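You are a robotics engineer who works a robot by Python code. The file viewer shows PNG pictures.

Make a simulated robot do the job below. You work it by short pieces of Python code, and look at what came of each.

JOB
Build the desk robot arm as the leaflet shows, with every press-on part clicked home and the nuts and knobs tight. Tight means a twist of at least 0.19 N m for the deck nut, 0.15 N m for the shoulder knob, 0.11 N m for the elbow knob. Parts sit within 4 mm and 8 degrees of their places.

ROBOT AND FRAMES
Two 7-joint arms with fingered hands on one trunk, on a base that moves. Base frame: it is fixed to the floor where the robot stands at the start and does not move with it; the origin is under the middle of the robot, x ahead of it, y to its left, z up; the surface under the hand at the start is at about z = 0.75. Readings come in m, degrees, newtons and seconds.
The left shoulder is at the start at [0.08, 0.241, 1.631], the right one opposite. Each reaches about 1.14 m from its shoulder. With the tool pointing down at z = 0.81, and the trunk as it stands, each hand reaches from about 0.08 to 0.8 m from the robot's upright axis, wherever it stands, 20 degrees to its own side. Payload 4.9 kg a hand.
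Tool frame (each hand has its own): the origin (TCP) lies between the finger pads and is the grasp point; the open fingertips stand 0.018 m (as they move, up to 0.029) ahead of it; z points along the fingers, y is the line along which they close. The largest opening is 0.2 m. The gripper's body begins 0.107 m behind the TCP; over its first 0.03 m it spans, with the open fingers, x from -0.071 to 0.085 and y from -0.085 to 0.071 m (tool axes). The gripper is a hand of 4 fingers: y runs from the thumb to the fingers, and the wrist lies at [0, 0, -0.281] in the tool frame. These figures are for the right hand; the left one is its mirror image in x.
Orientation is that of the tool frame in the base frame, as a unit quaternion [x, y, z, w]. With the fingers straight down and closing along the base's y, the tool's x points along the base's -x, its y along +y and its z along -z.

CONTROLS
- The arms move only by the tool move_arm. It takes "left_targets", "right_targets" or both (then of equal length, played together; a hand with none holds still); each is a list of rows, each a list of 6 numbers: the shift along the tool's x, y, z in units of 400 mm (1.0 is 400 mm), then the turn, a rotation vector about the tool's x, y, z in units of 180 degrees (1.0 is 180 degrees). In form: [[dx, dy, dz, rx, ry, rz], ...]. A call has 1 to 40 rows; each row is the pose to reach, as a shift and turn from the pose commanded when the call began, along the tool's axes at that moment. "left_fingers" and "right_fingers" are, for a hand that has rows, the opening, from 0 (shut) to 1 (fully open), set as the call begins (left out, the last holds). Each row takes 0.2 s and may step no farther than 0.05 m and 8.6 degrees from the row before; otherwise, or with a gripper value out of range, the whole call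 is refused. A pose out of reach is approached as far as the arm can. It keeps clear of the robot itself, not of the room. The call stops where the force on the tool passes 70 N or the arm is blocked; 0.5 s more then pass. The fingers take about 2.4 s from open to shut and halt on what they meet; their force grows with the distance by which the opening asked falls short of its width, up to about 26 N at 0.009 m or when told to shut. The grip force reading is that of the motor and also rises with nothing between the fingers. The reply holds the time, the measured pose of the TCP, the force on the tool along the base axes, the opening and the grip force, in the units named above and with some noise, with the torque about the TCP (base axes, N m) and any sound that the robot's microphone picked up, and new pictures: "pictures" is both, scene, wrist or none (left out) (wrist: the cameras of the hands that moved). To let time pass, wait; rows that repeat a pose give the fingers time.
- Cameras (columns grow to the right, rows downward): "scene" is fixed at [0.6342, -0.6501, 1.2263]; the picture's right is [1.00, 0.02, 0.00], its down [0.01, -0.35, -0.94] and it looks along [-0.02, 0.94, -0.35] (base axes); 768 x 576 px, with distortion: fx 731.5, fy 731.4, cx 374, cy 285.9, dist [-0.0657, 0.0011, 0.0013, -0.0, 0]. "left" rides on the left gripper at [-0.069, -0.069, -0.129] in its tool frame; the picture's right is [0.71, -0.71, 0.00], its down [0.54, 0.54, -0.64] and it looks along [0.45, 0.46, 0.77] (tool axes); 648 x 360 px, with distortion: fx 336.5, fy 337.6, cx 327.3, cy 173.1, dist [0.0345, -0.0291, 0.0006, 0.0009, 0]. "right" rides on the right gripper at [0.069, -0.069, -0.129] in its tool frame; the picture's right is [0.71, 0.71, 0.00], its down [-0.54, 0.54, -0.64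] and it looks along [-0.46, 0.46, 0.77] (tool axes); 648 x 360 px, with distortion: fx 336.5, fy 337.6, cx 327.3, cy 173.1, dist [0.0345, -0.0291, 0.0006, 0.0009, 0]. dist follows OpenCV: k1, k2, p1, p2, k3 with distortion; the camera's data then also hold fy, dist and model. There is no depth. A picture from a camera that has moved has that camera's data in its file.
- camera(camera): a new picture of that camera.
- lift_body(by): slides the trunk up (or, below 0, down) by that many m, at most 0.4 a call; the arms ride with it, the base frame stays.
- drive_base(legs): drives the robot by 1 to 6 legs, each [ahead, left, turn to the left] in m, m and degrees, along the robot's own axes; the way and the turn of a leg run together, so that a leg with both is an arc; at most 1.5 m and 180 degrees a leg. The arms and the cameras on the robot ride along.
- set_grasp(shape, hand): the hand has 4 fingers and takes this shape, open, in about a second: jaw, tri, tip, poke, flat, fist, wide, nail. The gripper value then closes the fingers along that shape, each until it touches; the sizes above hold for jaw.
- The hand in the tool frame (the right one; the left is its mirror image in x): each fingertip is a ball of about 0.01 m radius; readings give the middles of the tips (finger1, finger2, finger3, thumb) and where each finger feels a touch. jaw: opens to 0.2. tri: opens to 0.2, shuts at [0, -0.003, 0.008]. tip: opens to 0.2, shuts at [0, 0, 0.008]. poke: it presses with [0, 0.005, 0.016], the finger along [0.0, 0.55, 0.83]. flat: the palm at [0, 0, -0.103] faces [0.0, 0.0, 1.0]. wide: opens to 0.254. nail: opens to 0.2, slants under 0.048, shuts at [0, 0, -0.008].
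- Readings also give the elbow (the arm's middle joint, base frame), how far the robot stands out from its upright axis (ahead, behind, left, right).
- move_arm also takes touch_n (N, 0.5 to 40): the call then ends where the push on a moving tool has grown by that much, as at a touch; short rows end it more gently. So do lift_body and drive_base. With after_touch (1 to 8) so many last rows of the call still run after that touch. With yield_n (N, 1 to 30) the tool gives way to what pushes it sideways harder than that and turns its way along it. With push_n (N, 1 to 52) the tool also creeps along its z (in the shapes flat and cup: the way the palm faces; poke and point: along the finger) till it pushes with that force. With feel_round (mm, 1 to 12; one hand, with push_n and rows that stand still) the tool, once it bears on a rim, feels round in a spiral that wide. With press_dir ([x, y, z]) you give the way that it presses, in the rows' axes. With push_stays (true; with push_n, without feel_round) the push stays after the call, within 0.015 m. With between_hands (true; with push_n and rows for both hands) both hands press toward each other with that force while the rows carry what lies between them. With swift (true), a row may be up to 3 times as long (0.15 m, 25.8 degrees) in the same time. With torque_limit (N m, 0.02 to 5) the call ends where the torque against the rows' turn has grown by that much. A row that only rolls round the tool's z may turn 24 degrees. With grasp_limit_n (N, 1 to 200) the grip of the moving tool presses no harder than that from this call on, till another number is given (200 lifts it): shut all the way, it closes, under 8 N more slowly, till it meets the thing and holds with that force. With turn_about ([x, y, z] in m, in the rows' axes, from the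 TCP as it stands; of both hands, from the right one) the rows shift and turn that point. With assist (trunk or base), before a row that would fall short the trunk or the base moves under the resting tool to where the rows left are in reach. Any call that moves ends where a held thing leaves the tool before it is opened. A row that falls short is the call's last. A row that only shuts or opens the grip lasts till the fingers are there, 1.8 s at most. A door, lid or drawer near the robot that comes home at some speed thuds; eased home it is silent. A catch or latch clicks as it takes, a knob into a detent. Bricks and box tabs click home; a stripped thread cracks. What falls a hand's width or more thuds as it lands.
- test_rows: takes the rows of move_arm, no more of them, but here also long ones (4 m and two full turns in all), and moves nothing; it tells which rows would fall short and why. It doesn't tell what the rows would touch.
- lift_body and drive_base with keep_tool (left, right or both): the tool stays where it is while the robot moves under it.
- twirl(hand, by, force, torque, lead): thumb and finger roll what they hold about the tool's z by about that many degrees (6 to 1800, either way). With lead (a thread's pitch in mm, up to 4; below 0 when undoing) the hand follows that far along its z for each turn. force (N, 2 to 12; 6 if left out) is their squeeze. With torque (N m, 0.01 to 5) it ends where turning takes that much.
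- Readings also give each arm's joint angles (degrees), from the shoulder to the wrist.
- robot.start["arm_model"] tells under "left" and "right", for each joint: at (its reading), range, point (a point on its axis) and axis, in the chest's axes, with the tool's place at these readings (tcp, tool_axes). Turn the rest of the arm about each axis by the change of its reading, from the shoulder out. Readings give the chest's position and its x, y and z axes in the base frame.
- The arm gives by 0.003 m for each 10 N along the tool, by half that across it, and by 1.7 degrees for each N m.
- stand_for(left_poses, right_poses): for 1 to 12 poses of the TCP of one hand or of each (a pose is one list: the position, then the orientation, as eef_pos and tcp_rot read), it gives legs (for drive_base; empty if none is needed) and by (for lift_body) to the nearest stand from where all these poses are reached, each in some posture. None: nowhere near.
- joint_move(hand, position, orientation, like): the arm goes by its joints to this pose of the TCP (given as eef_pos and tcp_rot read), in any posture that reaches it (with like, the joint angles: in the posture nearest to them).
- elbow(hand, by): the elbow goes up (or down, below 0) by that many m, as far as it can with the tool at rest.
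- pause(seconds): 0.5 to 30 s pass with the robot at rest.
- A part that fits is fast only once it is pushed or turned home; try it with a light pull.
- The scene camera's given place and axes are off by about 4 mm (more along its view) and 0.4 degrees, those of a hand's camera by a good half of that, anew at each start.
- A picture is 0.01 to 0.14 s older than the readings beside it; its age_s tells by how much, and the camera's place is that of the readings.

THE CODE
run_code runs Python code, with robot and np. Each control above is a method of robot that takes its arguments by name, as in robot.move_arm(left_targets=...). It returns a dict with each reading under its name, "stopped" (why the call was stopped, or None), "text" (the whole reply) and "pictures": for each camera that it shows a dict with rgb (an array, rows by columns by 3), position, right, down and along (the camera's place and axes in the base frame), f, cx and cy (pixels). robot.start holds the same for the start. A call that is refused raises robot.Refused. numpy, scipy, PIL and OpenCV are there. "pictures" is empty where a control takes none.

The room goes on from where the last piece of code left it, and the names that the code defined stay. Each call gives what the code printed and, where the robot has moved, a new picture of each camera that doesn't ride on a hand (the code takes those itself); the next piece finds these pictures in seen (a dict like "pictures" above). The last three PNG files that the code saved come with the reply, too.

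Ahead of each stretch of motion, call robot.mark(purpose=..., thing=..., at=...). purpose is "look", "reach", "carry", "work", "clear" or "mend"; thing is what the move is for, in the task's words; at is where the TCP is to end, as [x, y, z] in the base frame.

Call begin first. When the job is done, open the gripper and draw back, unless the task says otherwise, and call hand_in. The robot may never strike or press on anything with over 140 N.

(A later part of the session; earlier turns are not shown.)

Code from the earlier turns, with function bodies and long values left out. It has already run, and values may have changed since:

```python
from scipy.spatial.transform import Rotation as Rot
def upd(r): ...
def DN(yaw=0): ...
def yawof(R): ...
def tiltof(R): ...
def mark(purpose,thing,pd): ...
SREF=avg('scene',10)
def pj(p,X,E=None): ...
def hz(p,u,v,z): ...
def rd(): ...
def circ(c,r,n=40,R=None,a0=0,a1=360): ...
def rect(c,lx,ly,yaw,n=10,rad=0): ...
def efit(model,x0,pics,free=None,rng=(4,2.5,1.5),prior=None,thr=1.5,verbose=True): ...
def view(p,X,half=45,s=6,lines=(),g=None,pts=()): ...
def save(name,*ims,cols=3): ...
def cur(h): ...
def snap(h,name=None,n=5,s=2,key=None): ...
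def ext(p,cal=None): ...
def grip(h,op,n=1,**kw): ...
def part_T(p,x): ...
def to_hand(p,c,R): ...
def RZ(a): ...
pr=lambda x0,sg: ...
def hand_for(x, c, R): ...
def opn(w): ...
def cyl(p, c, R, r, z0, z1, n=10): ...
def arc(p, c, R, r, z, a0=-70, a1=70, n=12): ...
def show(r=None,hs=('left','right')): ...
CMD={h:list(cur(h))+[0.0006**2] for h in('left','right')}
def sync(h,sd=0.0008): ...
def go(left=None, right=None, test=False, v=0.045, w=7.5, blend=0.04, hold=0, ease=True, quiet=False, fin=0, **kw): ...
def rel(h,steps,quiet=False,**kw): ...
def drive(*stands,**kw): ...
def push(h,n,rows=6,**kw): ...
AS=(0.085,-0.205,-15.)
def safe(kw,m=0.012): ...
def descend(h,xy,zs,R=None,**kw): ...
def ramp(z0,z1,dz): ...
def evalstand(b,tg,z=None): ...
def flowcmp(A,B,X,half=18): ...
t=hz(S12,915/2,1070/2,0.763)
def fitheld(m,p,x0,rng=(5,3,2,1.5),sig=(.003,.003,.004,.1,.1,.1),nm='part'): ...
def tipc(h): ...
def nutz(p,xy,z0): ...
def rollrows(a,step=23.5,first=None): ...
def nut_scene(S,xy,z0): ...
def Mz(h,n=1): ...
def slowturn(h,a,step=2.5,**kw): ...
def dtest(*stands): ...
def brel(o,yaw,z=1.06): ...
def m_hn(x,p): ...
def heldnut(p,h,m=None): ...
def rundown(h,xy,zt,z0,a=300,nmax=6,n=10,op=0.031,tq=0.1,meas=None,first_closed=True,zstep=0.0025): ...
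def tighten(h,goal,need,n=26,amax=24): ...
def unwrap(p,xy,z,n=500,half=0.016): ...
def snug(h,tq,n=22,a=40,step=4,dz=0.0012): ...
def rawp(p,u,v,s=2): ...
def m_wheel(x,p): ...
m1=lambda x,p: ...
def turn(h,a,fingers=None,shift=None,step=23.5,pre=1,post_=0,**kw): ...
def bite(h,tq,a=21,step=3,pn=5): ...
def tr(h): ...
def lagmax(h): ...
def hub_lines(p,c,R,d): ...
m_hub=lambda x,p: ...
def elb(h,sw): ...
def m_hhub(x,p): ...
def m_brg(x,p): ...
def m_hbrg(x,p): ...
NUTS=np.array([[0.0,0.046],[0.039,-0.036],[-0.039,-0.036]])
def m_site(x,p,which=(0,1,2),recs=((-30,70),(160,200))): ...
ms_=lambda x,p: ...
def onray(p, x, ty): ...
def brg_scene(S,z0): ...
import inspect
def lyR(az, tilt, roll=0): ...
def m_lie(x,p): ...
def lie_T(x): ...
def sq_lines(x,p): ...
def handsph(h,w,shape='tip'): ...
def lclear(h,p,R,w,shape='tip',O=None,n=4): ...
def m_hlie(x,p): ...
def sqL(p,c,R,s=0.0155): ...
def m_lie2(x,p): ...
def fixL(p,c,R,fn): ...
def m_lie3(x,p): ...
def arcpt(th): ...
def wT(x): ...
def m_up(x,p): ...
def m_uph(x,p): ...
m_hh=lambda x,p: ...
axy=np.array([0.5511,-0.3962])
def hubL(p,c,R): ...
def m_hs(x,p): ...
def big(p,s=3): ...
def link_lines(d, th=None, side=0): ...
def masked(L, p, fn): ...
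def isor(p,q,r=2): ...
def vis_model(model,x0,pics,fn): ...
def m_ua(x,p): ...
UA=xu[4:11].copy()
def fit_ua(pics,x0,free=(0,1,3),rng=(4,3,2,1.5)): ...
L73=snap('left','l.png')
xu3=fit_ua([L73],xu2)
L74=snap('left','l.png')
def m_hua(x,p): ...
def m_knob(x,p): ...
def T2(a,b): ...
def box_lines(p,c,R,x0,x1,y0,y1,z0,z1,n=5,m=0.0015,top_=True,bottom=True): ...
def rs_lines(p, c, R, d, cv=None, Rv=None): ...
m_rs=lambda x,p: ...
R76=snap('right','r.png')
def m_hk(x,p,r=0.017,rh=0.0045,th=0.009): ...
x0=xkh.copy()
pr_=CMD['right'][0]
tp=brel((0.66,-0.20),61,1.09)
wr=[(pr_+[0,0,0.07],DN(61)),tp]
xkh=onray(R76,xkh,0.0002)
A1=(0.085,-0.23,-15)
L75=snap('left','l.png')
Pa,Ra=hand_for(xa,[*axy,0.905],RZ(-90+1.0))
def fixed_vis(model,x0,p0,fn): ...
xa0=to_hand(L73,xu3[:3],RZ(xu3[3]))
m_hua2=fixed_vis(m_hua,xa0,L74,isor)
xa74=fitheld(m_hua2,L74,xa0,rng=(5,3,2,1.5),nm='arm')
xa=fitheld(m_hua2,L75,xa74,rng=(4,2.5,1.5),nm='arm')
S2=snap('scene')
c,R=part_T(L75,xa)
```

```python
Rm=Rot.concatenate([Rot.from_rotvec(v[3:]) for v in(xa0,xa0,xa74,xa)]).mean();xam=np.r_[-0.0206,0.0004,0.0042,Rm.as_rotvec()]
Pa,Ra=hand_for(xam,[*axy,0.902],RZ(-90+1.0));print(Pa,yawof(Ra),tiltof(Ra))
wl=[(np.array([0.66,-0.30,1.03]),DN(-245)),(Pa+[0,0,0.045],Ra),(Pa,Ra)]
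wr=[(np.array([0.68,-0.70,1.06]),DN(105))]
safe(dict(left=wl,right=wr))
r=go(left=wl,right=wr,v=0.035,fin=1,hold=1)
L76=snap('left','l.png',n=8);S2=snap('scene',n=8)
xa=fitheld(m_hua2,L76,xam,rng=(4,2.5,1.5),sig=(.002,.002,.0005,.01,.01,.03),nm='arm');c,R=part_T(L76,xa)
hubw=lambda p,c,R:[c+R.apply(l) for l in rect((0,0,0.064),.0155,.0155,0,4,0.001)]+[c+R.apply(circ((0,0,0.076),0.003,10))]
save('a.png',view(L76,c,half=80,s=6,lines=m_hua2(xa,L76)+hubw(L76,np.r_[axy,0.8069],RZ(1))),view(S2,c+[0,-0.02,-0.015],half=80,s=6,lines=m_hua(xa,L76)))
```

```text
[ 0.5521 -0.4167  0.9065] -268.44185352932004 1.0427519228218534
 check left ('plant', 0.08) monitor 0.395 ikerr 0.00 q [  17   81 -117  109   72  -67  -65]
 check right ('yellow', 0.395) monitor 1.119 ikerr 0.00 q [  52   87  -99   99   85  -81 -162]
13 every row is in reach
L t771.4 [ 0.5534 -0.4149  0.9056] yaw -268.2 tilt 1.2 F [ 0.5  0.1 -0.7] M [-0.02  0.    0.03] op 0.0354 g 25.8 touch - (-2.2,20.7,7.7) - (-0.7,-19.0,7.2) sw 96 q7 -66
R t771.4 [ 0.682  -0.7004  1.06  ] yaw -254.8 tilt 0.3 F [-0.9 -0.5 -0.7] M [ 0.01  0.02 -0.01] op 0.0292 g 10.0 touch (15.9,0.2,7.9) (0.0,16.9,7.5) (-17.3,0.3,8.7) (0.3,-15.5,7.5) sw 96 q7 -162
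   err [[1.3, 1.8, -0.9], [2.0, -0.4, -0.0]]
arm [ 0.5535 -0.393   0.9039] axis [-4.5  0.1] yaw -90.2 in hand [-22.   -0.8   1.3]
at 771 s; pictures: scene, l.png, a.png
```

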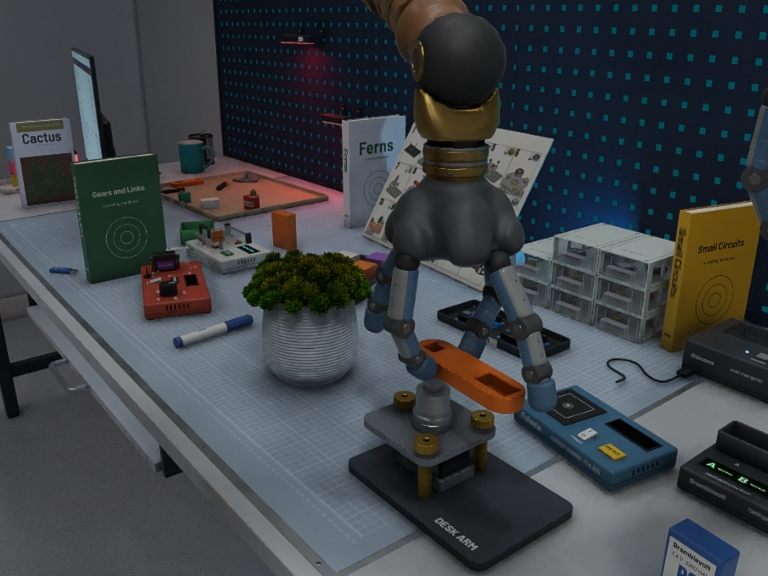

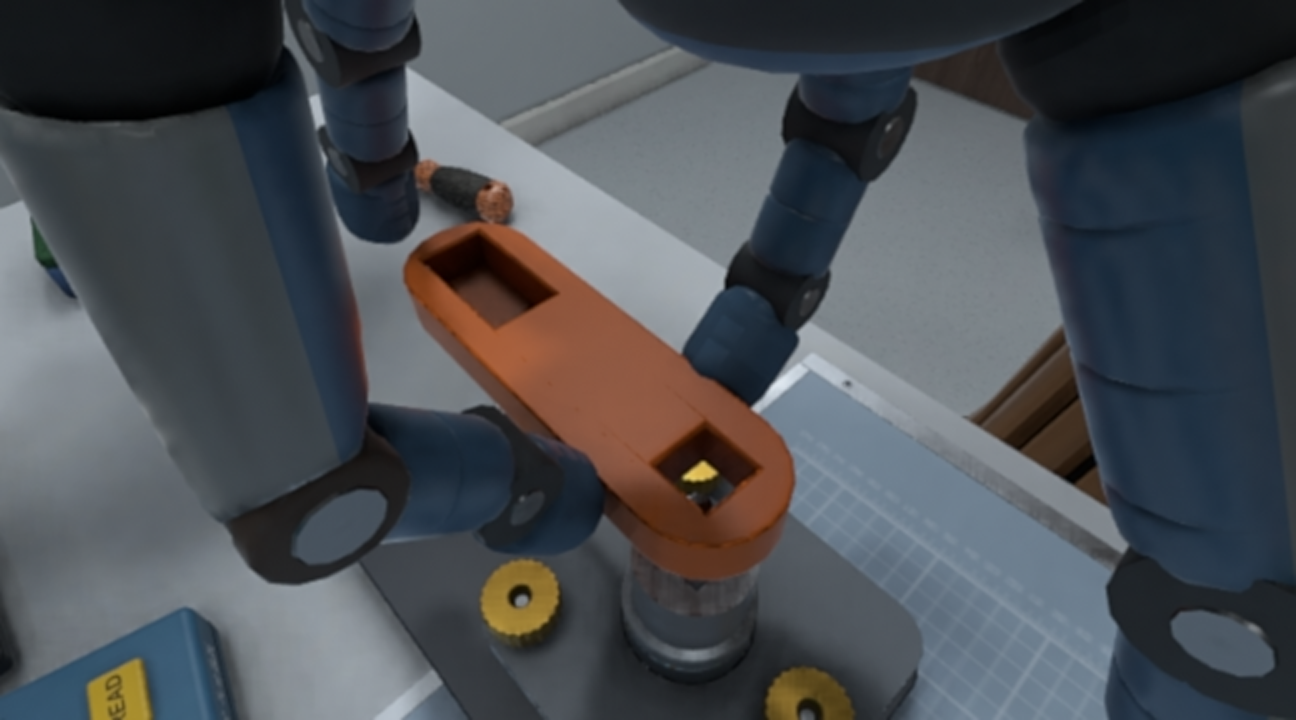

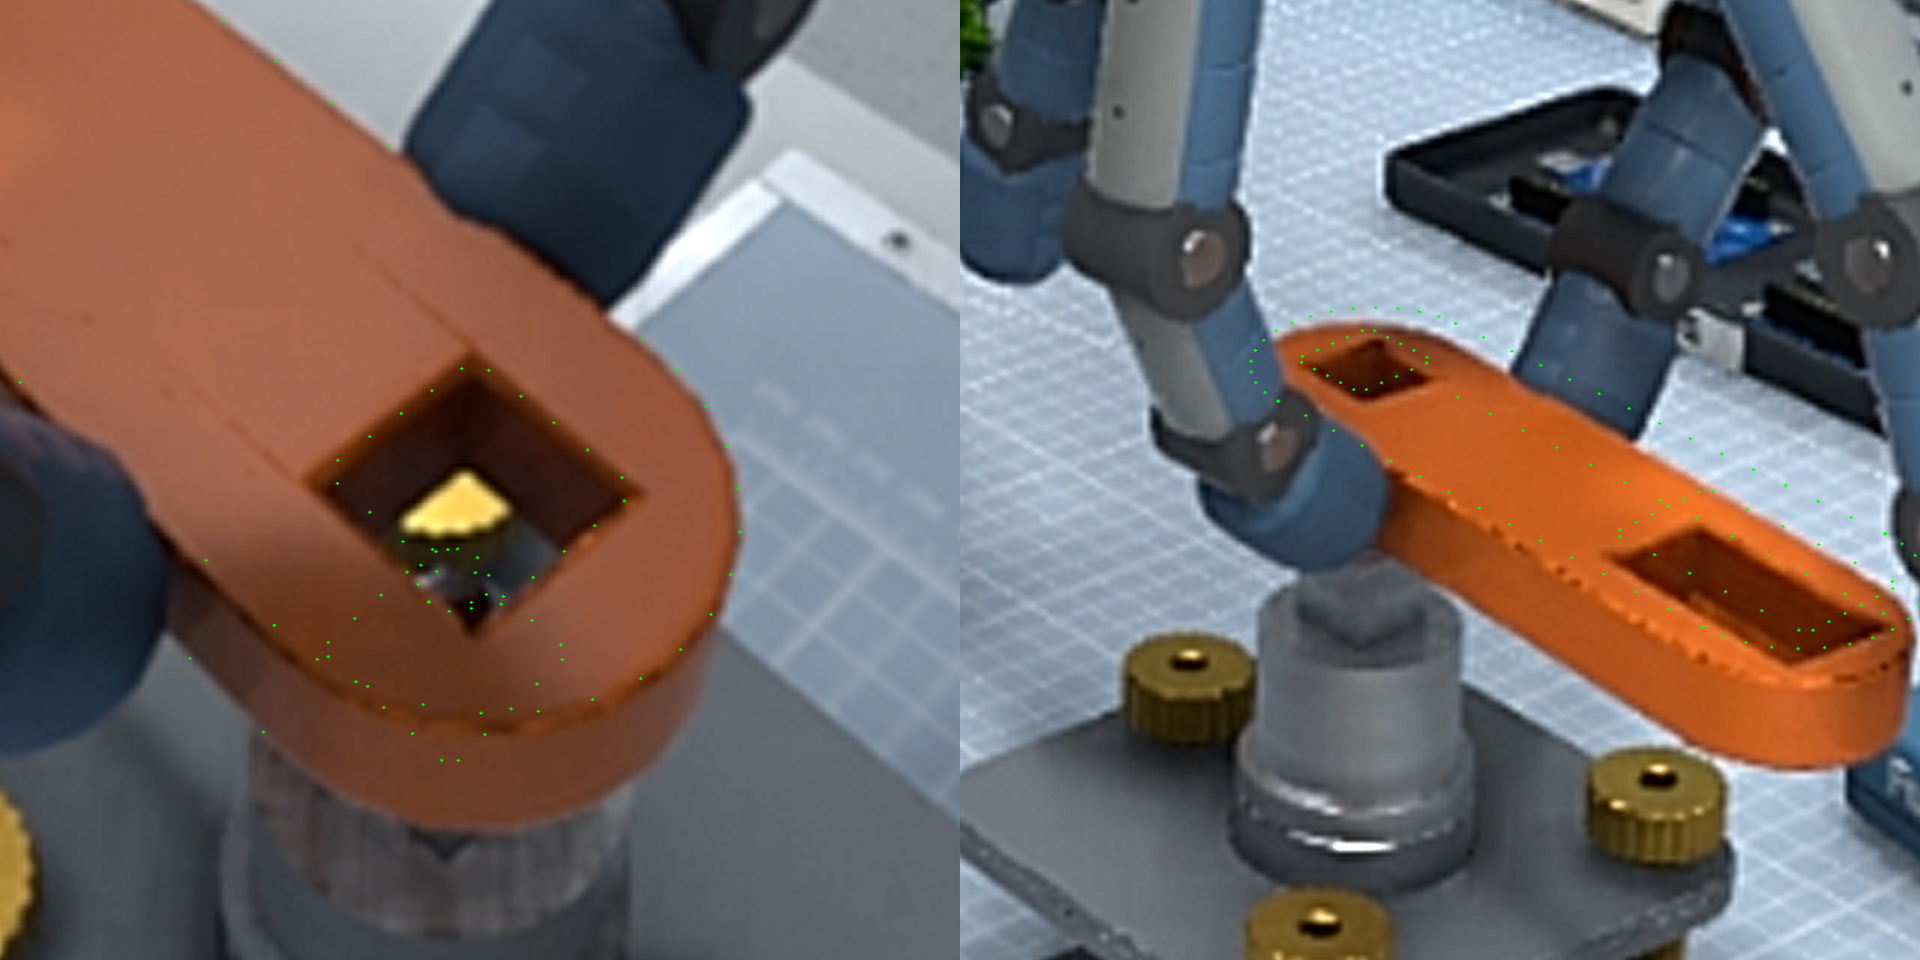

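```python
UA2=UA.copy();UA2[3]=0.0180;UA2[1]=0.0
def m_hua(x,p):
    c,R=part_T(p,x);return [c+R.apply(l) for l in link_lines(UA2,0.015,1)]
m_hua2=fixed_vis(m_hua,xa0,L74,isor)
x0=xam.copy();x0[3:]=(Rot.from_rotvec(x0[3:])*RZ(-2)).as_rotvec()
xa=fitheld(m_hua2,L76,x0,rng=(8,6,4,2.5,1.5),sig=(.002,.002,.001,.03,.03,.05),nm='arm');c,R=part_T(L76,xa)
def m_wua(x,p):
    c,R=wT(x);return [c+R.apply(l) for l in link_lines(UA2,0.015,-1)+[circ((UA2[2],0,-0.015),UA2[0],10,a0=-90,a1=30)]]
x0=np.r_[c,0,0,R.as_euler('ZYX',degrees=True)[0]]
mm=vis_model(m_wua,x0,[S2],lambda p,q:isor2(p,q)) if 'isor2' in globals() else None
def isor2(p,q,r=2):
    u,v=int(round(q[0])),int(round(q[1]))
    if not(r<u<p['rgb'].shape[1]-r-1 and r<v<p['rgb'].shape[0]-r-1): return False
    a=p['rgb'][v-r:v+r+1,u-r:u+r+1].reshape(-1,3).astype(float);return (a[:,0]>2*a[:,2]+12).mean()>0.15
mm=vis_model(m_wua,x0,[S2],isor2)
xs=efit(mm,x0,[S2],free=[0,1,3,4,5],rng=(4,3,2,1.5),prior=pr(x0,(.003,.003,.001,.03,.03,3)));print(np.degrees(wT(xs)[1].apply([0,0,1])[:2]))
def m_hubv(x,p):
    c,R=wT(x);return [arc(p,c,R,0.018,0.049,-60,60,12),arc(p,c,R,0.0205,0.008,-70,70,12)]+cyl(p,c,R,0.018,0.03,0.046,5)+[circ(c+np.r_[NUTS[k],0.0201],0.0119,24) for k in(0,2)]
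print(NUTS)
save('a.png',view(L76,c,half=80,s=6,lines=m_hua2(xa,L76)+m_hubv(np.r_[axy,0.8069,0,0,0],L76)),view(S2,c+[0,-0.02,-0.015],half=80,s=6,lines=m_wua(xs,S2)))
```

```text
arm [ 0.5519 -0.3948  0.8996] axis [ 0.5 -1.5] yaw -91.4 in hand [-20.3   0.8   5.7]
fit [  0.5567  -0.3911   0.8996   0.0307   0.0126 -91.9081] n 89/90 med 0.26 px
[ 0.7246 -1.7595]
[[ 0.     0.046]
 [ 0.039 -0.036]
 [-0.039 -0.036]]
at 771 s; pictures: a.png
```

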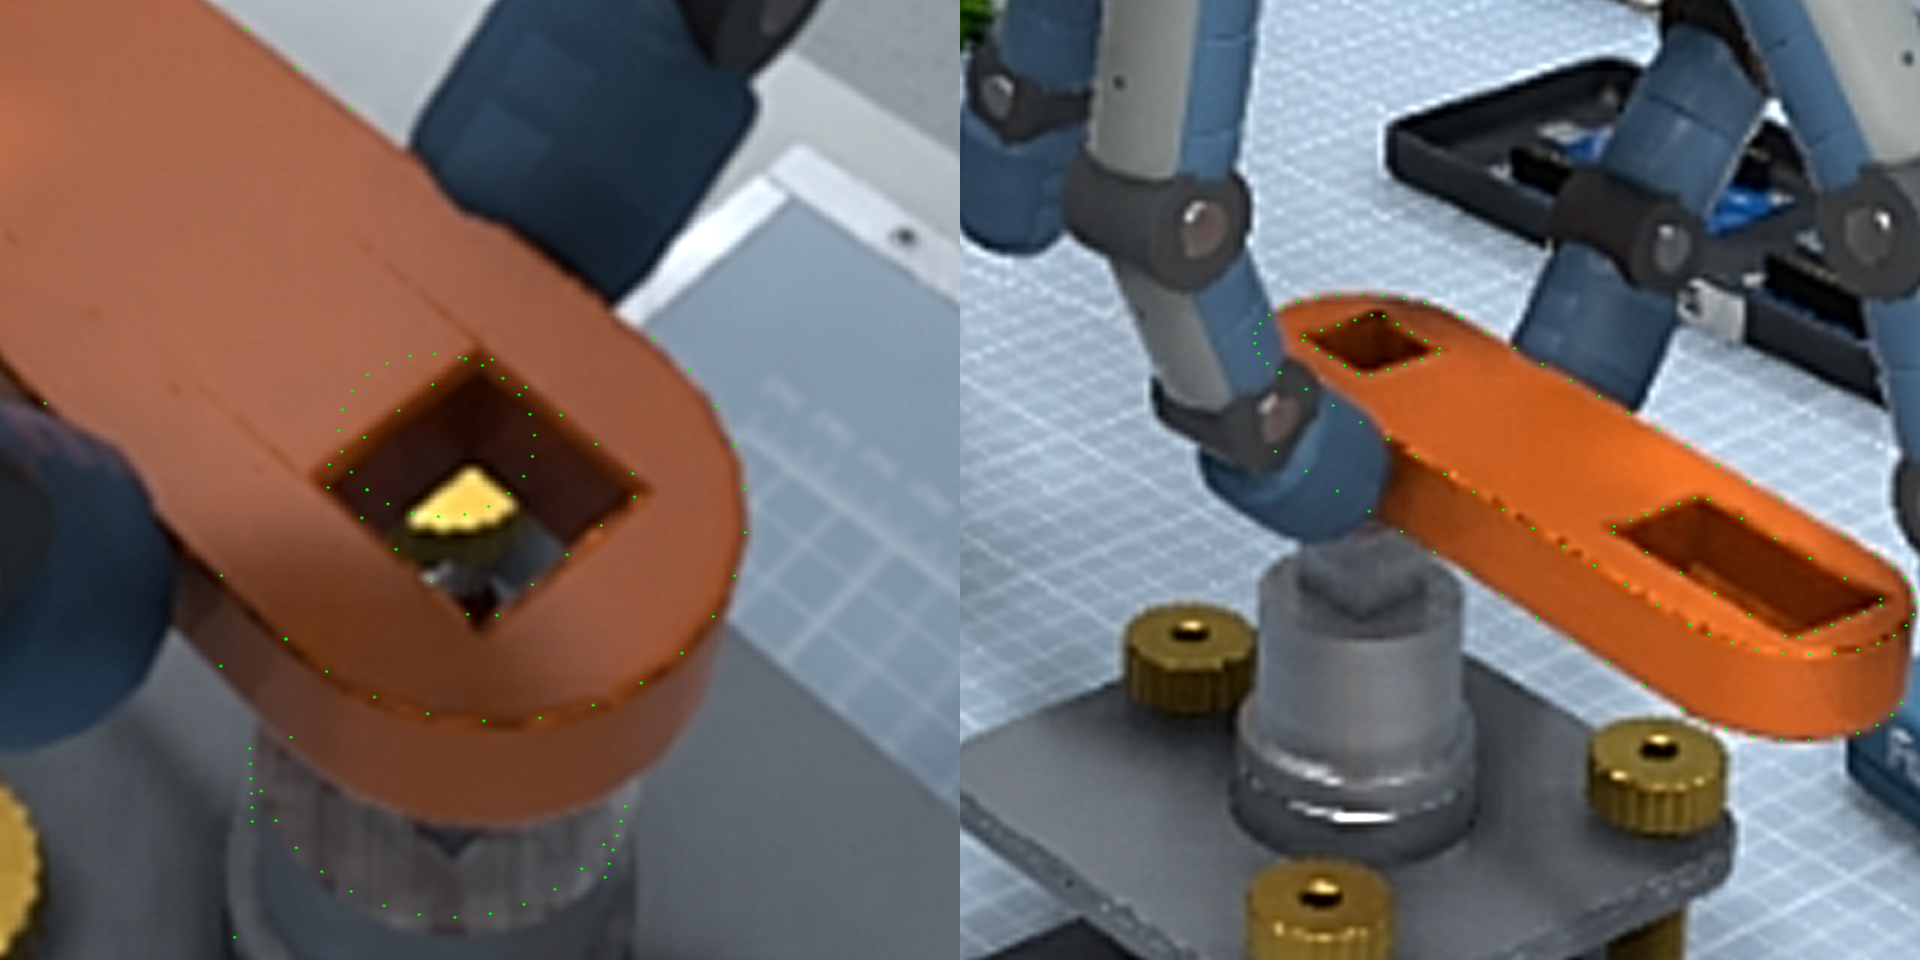

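```python
def m_hubv(x,p,nuts=(0,1)):
    c,R=wT(x);return [arc(p,c,R,0.018,0.049,-60,60,12),arc(p,c,R,0.021,0.022,-75,75,12),arc(p,c,R,0.021,0.0075,-50,50,12)]+[circ(c+R.apply(np.r_[NUTS[k],0.0201]),r_,n_) for k in nuts for r_,n_ in((0.0119,24),(0.0035,10))]
x0=np.r_[0.552,-0.394,0.8069,0,0,0];xhb=efit(m_hubv,x0,[L76],free=[0,1,5],rng=(4,3,2,1.5),prior=pr(x0,(.01,.01,.001,1,1,2)))
xhb2=efit(m_hubv,xhb,[L76],free=[0,1,2,5],rng=(2,1.5),prior=pr(x0,(.01,.01,.003,1,1,2)))
save('a.png',view(L76,np.r_[axy,0.835],half=120,s=5,lines=m_hubv(xhb,L76)))
o=ext(L76)[1]
for z in(0.900,0.901,0.902,0.903): print(z,(o+(c-o)*(z-o[2])/(c[2]-o[2])).round(4),hz(S2,*pj(S2,xs[None,:3])[0],z).round(4))
```

```text
fit [ 0.5516 -0.3947  0.8069  0.      0.     -0.0464] n 83/104 med 0.42 px
fit [ 0.5517 -0.3946  0.8073  0.      0.     -0.0345] n 83/104 med 0.41 px
0.9 [ 0.5521 -0.3946  0.9   ] [ 0.5561 -0.3918  0.9   ]
0.901 [ 0.5526 -0.3942  0.901 ] [ 0.5547 -0.3933  0.901 ]
0.902 [ 0.5531 -0.3938  0.902 ] [ 0.5533 -0.3949  0.902 ]
0.903 [ 0.5537 -0.3934  0.903 ] [ 0.5518 -0.3965  0.903 ]
at 771 s; pictures: a.png
```

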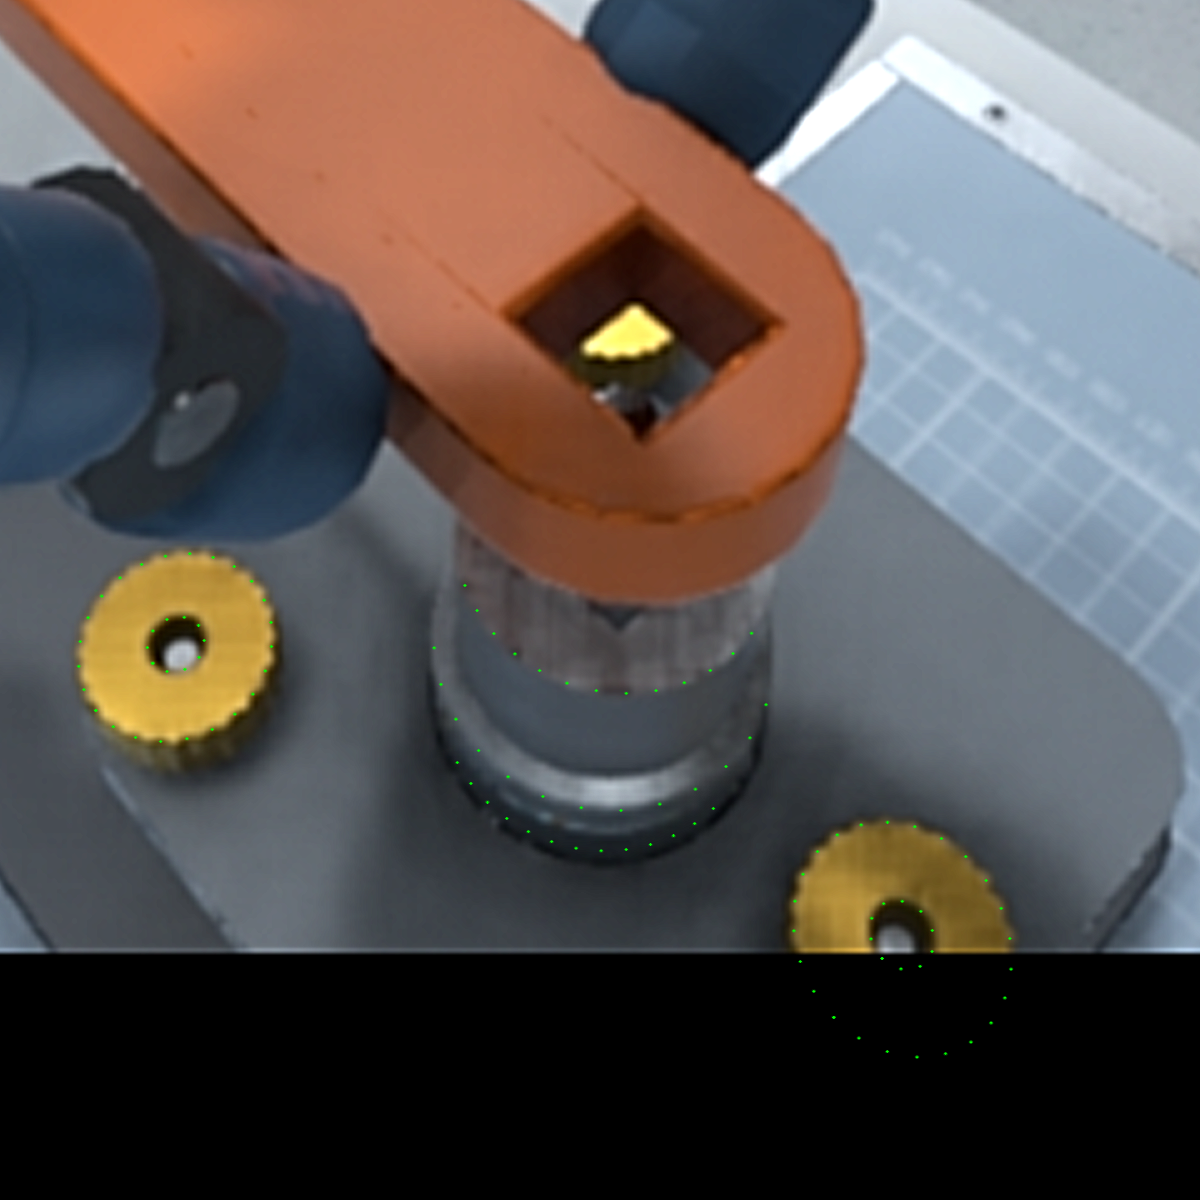

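```python
def corr(h,pivot,d,rv):
    p,R=CMD[h][:2];D=Rot.from_rotvec(rv,degrees=True);pv=np.array(pivot)+(p-cur(h)[0]);return pv+np.array(d)+D.apply(p-pv),D*R
P_,R_=corr('left',(0.553,-0.394,0.895),(-0.0014,-0.0008,0),(-1.6,-0.6,2.5));print(P_,yawof(R_),tiltof(R_))
z0=P_[2]
r=descend('left',P_[:2],[z0-0.004,z0-0.008,z0-0.011,z0-0.013]+ramp(z0-0.013,z0-0.033,0.0018),R=R_,touch_n=2.5)
print('down',z0-cur('left')[0][2]);tr('left')
L77=snap('left',n=5);S2=snap('scene',n=5)
save('a.png',view(L77,np.r_[axy,0.865],half=80,s=6),view(S2,np.r_[axy,0.865]+[0,-0.03,0],half=80,s=6))
```

```text
[ 0.5523 -0.416   0.9065] -265.7810903616317 2.60267352899543
STOPPED: stopped in row 14 (left hand): the force on the tool changed by as much as was asked; the commanded pose now lies on the row's line, as far along as the tool got
L t774.6 [ 0.5535 -0.4176  0.8809] yaw -266.0 tilt 2.5 F [-1.   1.4 -0.1] M [0.03 0.02 0.02] op 0.0355 g 25.8 touch - (-0.9,21.0,8.6) - (0.4,-18.7,6.5) sw 95 q7 -63
down 0.025611803546432776
      r [115.3  27.2 114.1  25.5] ang [-0.  2.  0.  1.] z [6.6 7.7 5.8 6.8]
at 775 s; pictures: scene, a.png
```

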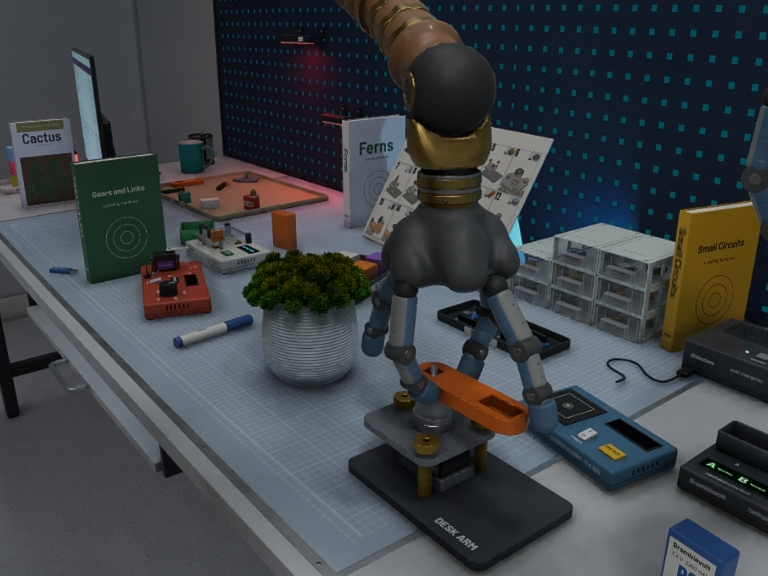

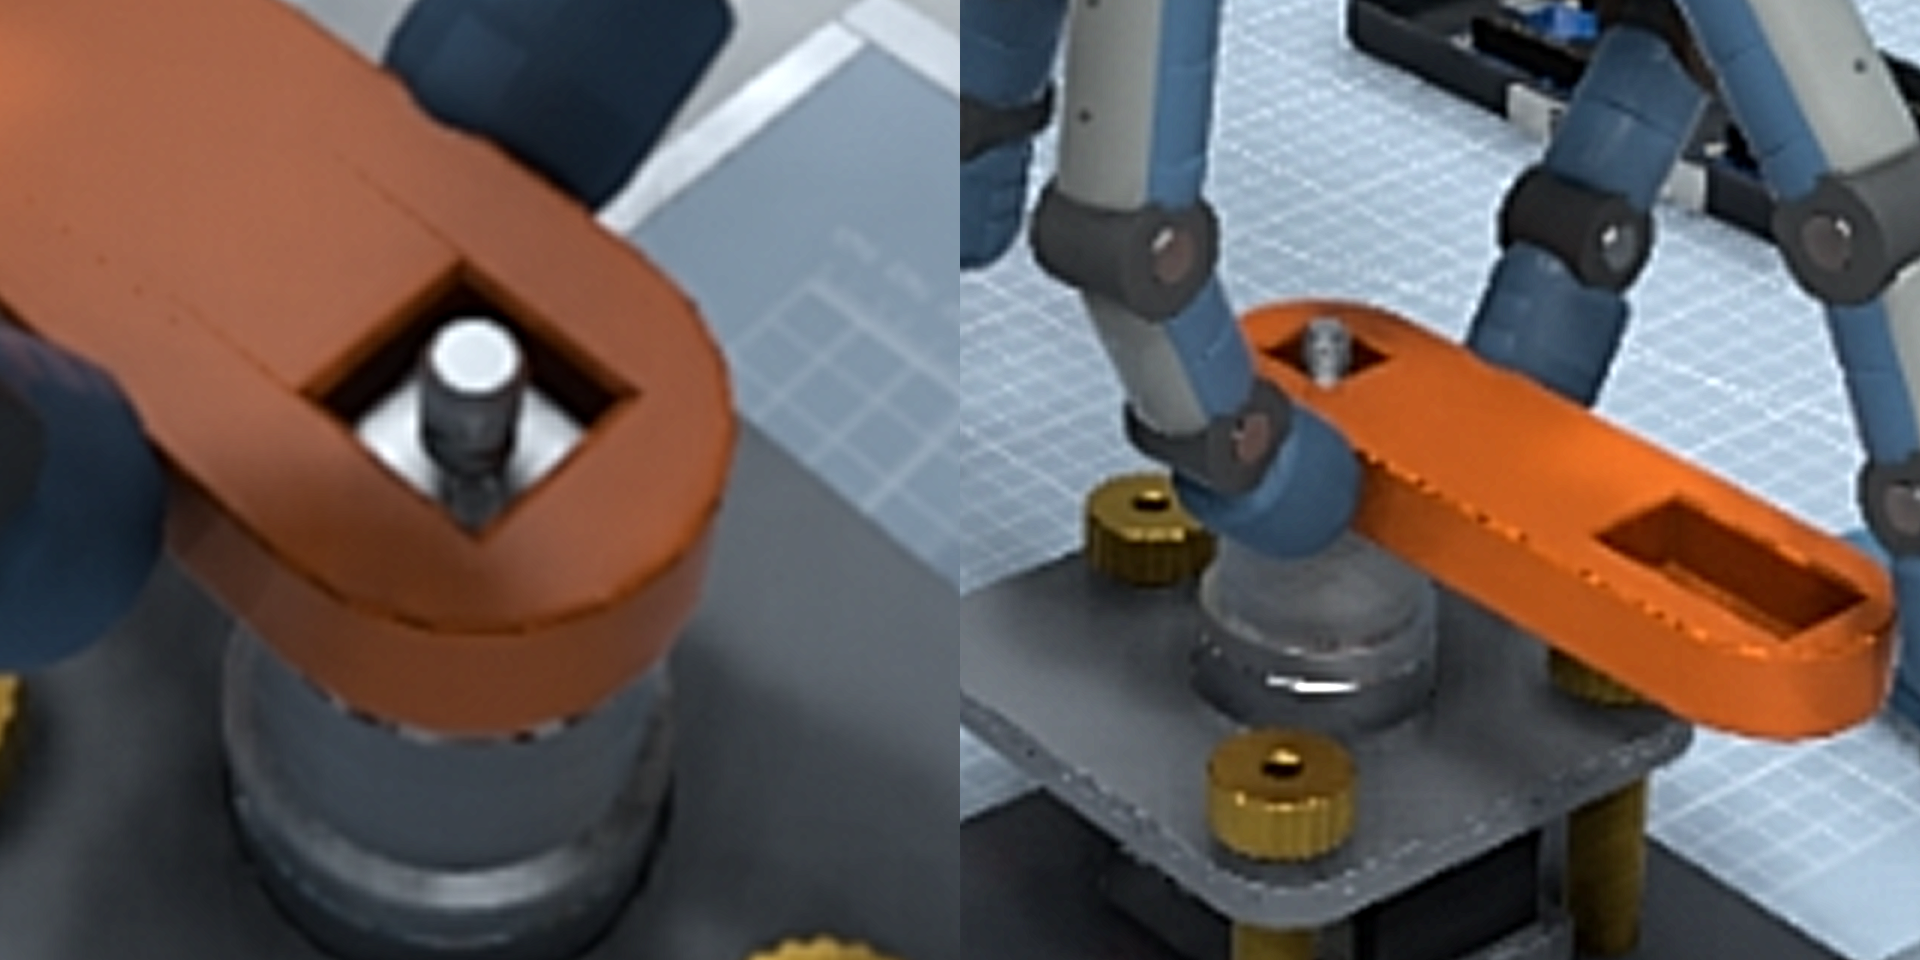

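```python
mark('work','upper arm',(0.5525,-0.4165,0.8755))
p=CMD['left'][0];xy=p[:2]+[-0.0005,0.0007]
r=descend('left',xy,ramp(p[2],0.8725,0.0012),touch_n=5)
print('down',z0-cur('left')[0][2]);tr('left')
L77=snap('left',n=5);S2=snap('scene',n=5)
x0=np.r_[axy,0.8715,0,0,-90];xs=efit(vis_model(m_wua,x0,[S2],isor2),x0,[S2],free=[2,3,4,5],rng=(4,3,2,1.5),prior=pr(x0,(.003,.003,.004,.05,.03,3)));print(np.degrees(wT(xs)[1].apply([0,0,1])[:2]))
save('a.png',view(L77,np.r_[axy,0.865],half=80,s=6),view(S2,np.r_[axy,0.865]+[0,-0.03,0],half=80,s=6,lines=m_wua(xs,S2)))
```

```text
STOPPED: stopped in row 7 (left hand): the force on the tool changed by as much as was asked; the commanded pose now lies on the row's line, as far along as the tool got
L t776.6 [ 0.554  -0.4161  0.8775] yaw -266.1 tilt 2.5 F [ 0.1 -0.7  1.8] M [ 0.03  0.02 -0.07] op 0.0358 g 25.7 touch - (-0.2,20.3,7.3) - (-0.1,-20.0,7.2) sw 95 q7 -63
down 0.02899667451793697
      r [115.3  26.9 114.1  25.5] ang [-0. -0.  0.  1.] z [6.6 7.5 5.8 6.8]
fit [  0.5511  -0.3962   0.8739   0.0128   0.0086 -88.0591] n 80/80 med 0.23 px
[ 0.4951 -0.7336]
at 777 s; pictures: scene, a.png
```

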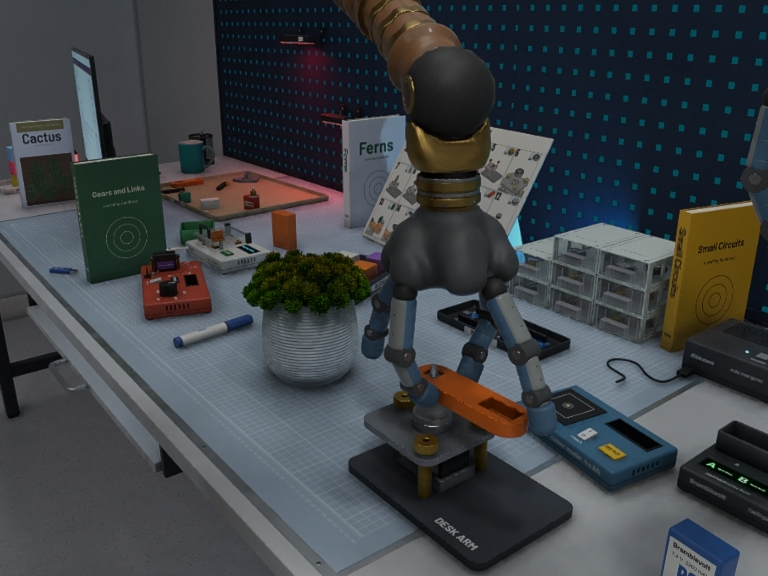

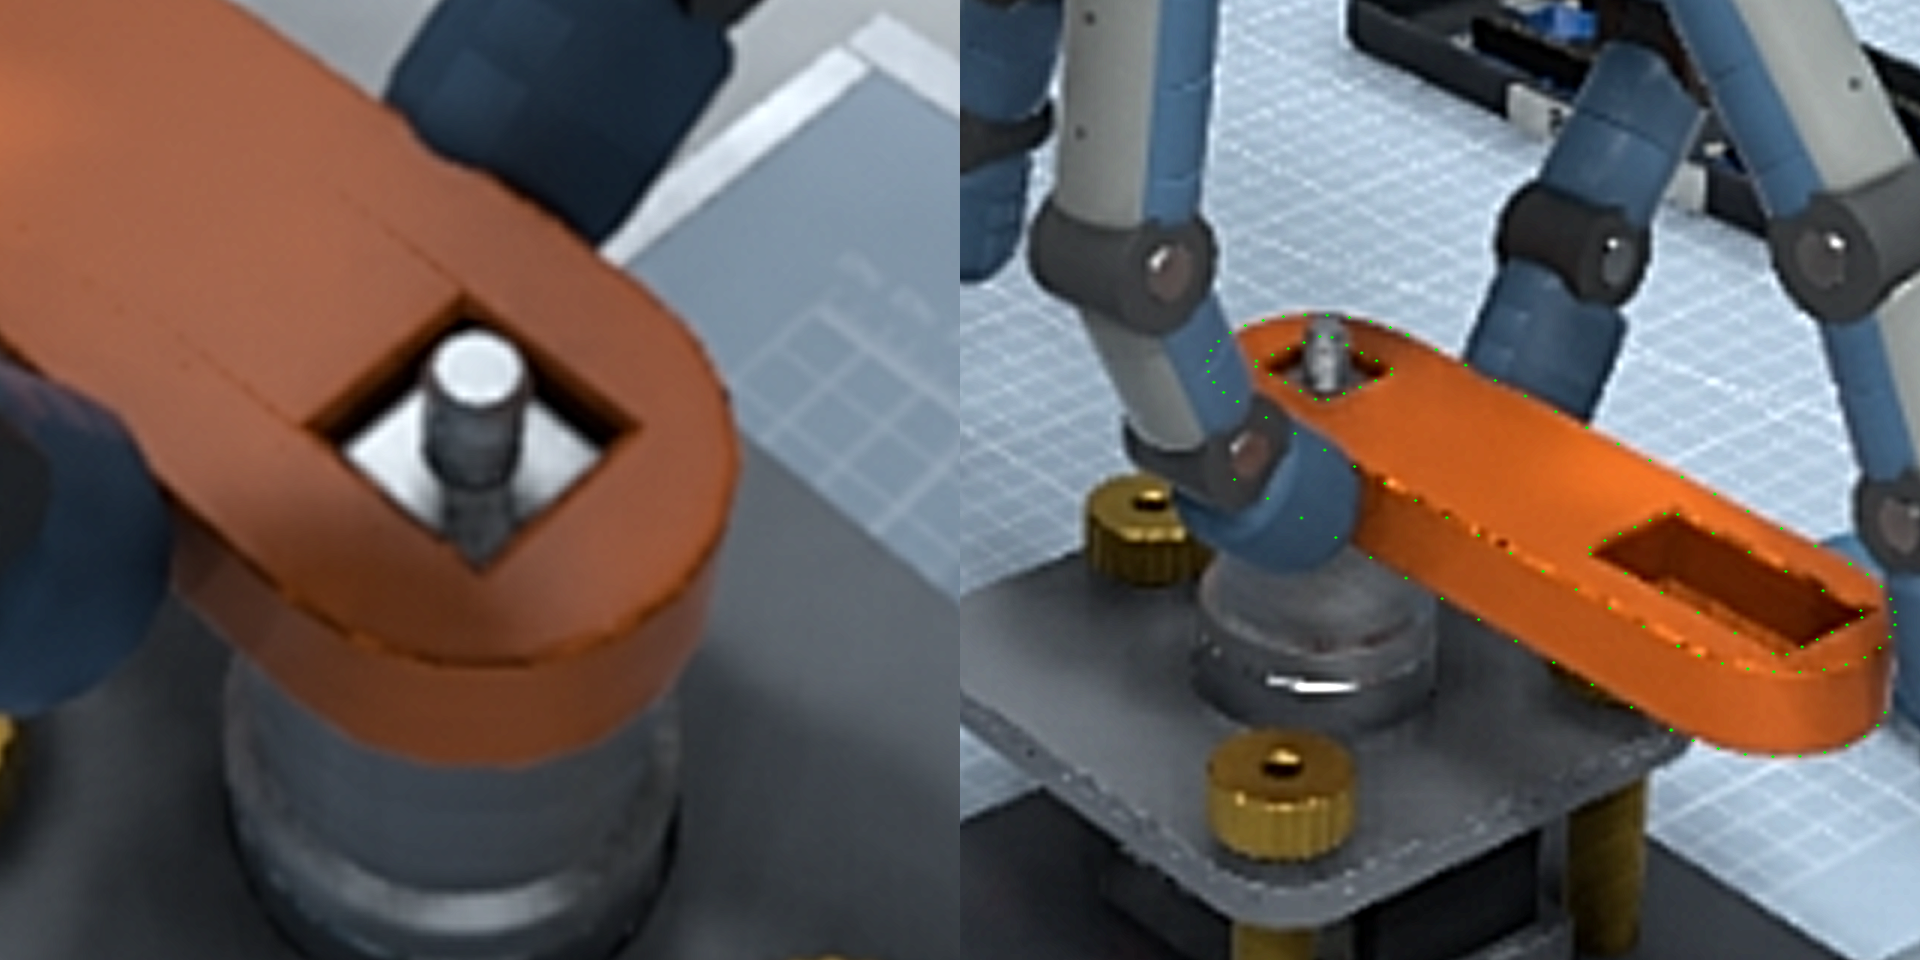

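```python
r=push('left',22,rows=6);tr('left')
L77=snap('left',n=5);S2=snap('scene',n=5)
xs=efit(vis_model(m_wua,xs,[S2],isor2),xs,[S2],free=[2,3,4,5],rng=(4,3,2,1.5),prior=pr(xs,(.003,.003,.004,.05,.03,3)));print(np.degrees(wT(xs)[1].apply([0,0,1])[:2]),flowcmp(SREF,S2,t))
save('a.png',view(L77,np.r_[axy,0.865],half=80,s=6),view(S2,np.r_[axy,0.865]+[0,-0.03,0],half=80,s=6,lines=m_wua(xs,S2)))
```

```text
L t777.9 [ 0.5521 -0.4166  0.8755] yaw -266.2 tilt 2.6 F [ 0.8 -0.1 16.2] M [ 0.05  0.02 -0.05] op 0.0365 g 26.2 touch - (-0.4,20.8,7.1) - (0.1,-18.8,7.1) sw 95 q7 -63
   F now [ 0.1  0.  21. ]
      r [115.3  27.3 114.1  25.5] ang [-0.  1.  0.  1.] z [6.6 7.1 5.8 6.8]
fit [  0.5511  -0.3962   0.8732   0.0546   0.0166 -88.6204] n 77/77 med 0.21 px
[ 0.9529 -3.1287] (array([-0.42, -0.52], dtype=float32), 0.982)
at 778 s; pictures: scene, a.png
```

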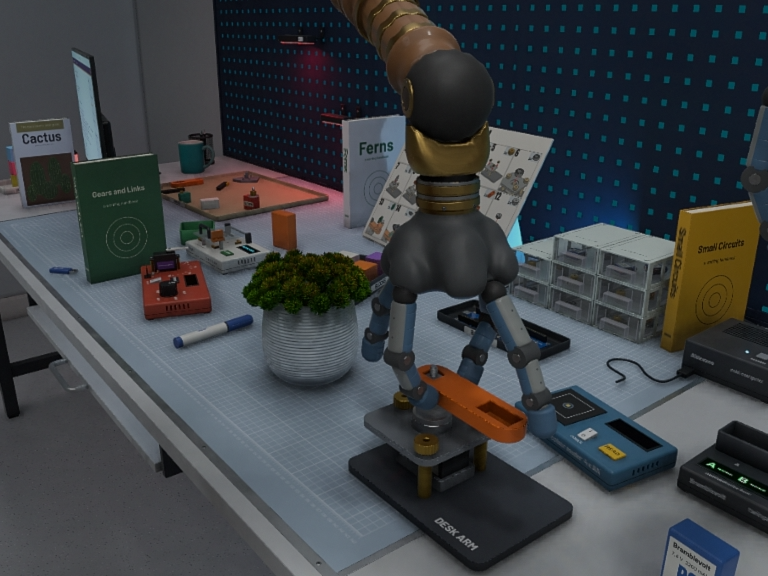

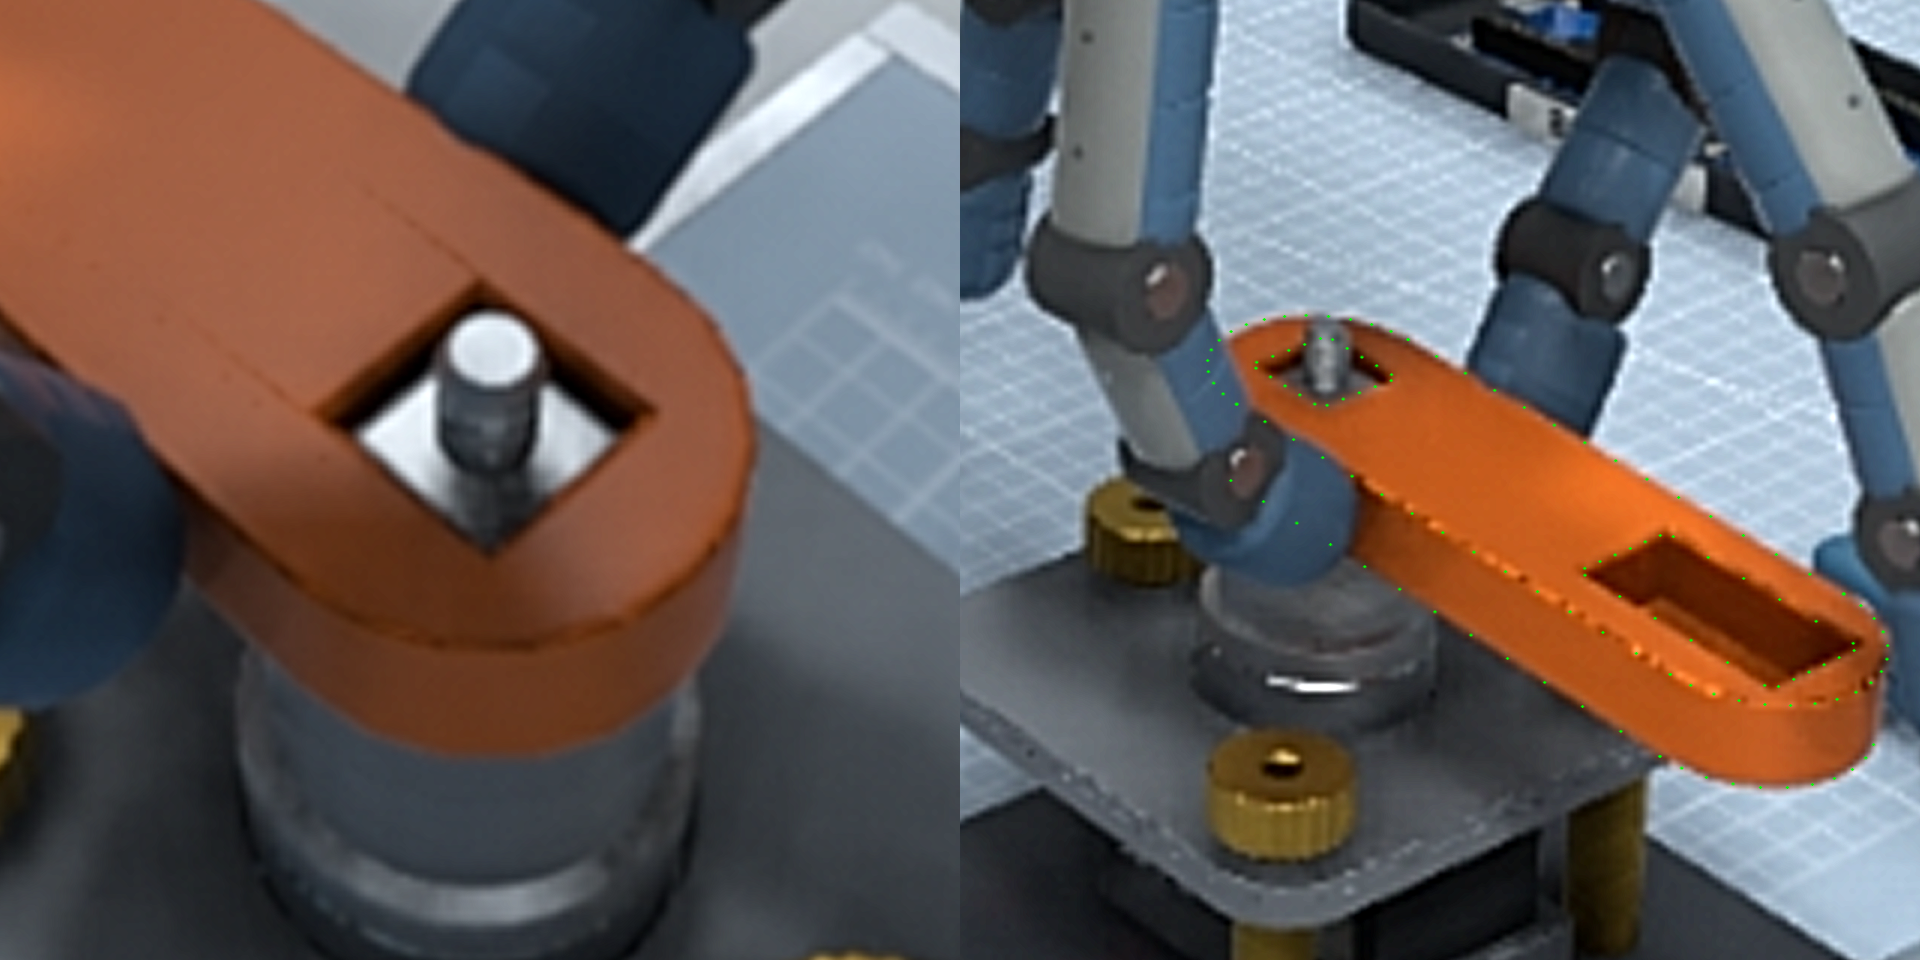

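```python
r=rel('left',[(0,0,0.004),(0,0,0.0065)]+[(0,0,0.0065)])
r=grip('left',opn(0.046));sync('left');p=CMD['left'][0]
hxy=np.array([0.5516,-0.3950])
mark('work','upper arm',[*hxy,0.891])
r=go(left=[(p+[0,0.001,0.02],DN(-262)),(np.r_[hxy,0.908],DN(-250))],v=0.012,blend=0.008)
r=upd(robot.move_arm(left_targets=[[0]*6]*2,left_fingers=opn(0.011)));show(r,('left',));tr('left');print(tipc('left'))
L78=snap('left',n=5);S2=snap('scene',n=5)
xs=efit(vis_model(m_wua,xs,[S2],isor2),xs,[S2],free=[2,3,4,5],rng=(4,3,2,1.5),prior=pr(xs,(.003,.003,.004,.05,.03,3)));print(np.degrees(wT(xs)[1].apply([0,0,1])[:2]),flowcmp(SREF,S2,t))
save('a.png',view(L78,np.r_[axy,0.875],half=80,s=6,pts=[np.r_[tipc('left'),0.883]]),view(S2,np.r_[axy,0.865]+[0,-0.03,0],half=80,s=6,lines=m_wua(xs,S2)))
```

```text
L t778.6 [ 0.5533 -0.4163  0.8757] yaw -266.1 tilt 2.6 F [ 0.6 -1.8  7. ] M [ 0.04 -0.05 -0.03] op 0.0362 g 25.9 touch - (-1.6,20.1,7.0) - (0.3,-19.9,7.5) sw 95 q7 -63
L t780.5 [ 0.553  -0.416   0.8758] yaw -265.9 tilt 2.6 F [-0.2 -0.3  0.1] M [ 0.    0.02 -0.04] op 0.0463 g 0.0  sw 95 q7 -63
L t782.1 [ 0.5497 -0.3936  0.9068] yaw -250.1 tilt 0.1 F [-0.8 -0.5  0.1] M [ 0.    0.02 -0.01] op 0.0475 g 0.0  sw 92 q7 -48
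   err [[-1.9, 1.4, -1.2]]
L t784.4 [ 0.5507 -0.3956  0.9071] yaw -250.1 tilt 0.1 F [-0.   0.1  0. ] M [-0.01  0.03 -0.01] op 0.0111 g 0.0  sw 92 q7 -48
      r [146.2  15.  145.9  15.3] ang [-0. -0. -0. -0.] z [-12.8   8.3 -12.8   8.2]
[ 0.5508 -0.3954]
fit [  0.5511  -0.3962   0.8724   0.0384   0.0003 -88.5818] n 97/99 med 0.14 px
[ 0.0167 -2.198 ] (array([-0.41, -0.53], dtype=float32), 0.982)
at 784 s; pictures: scene, a.png
```

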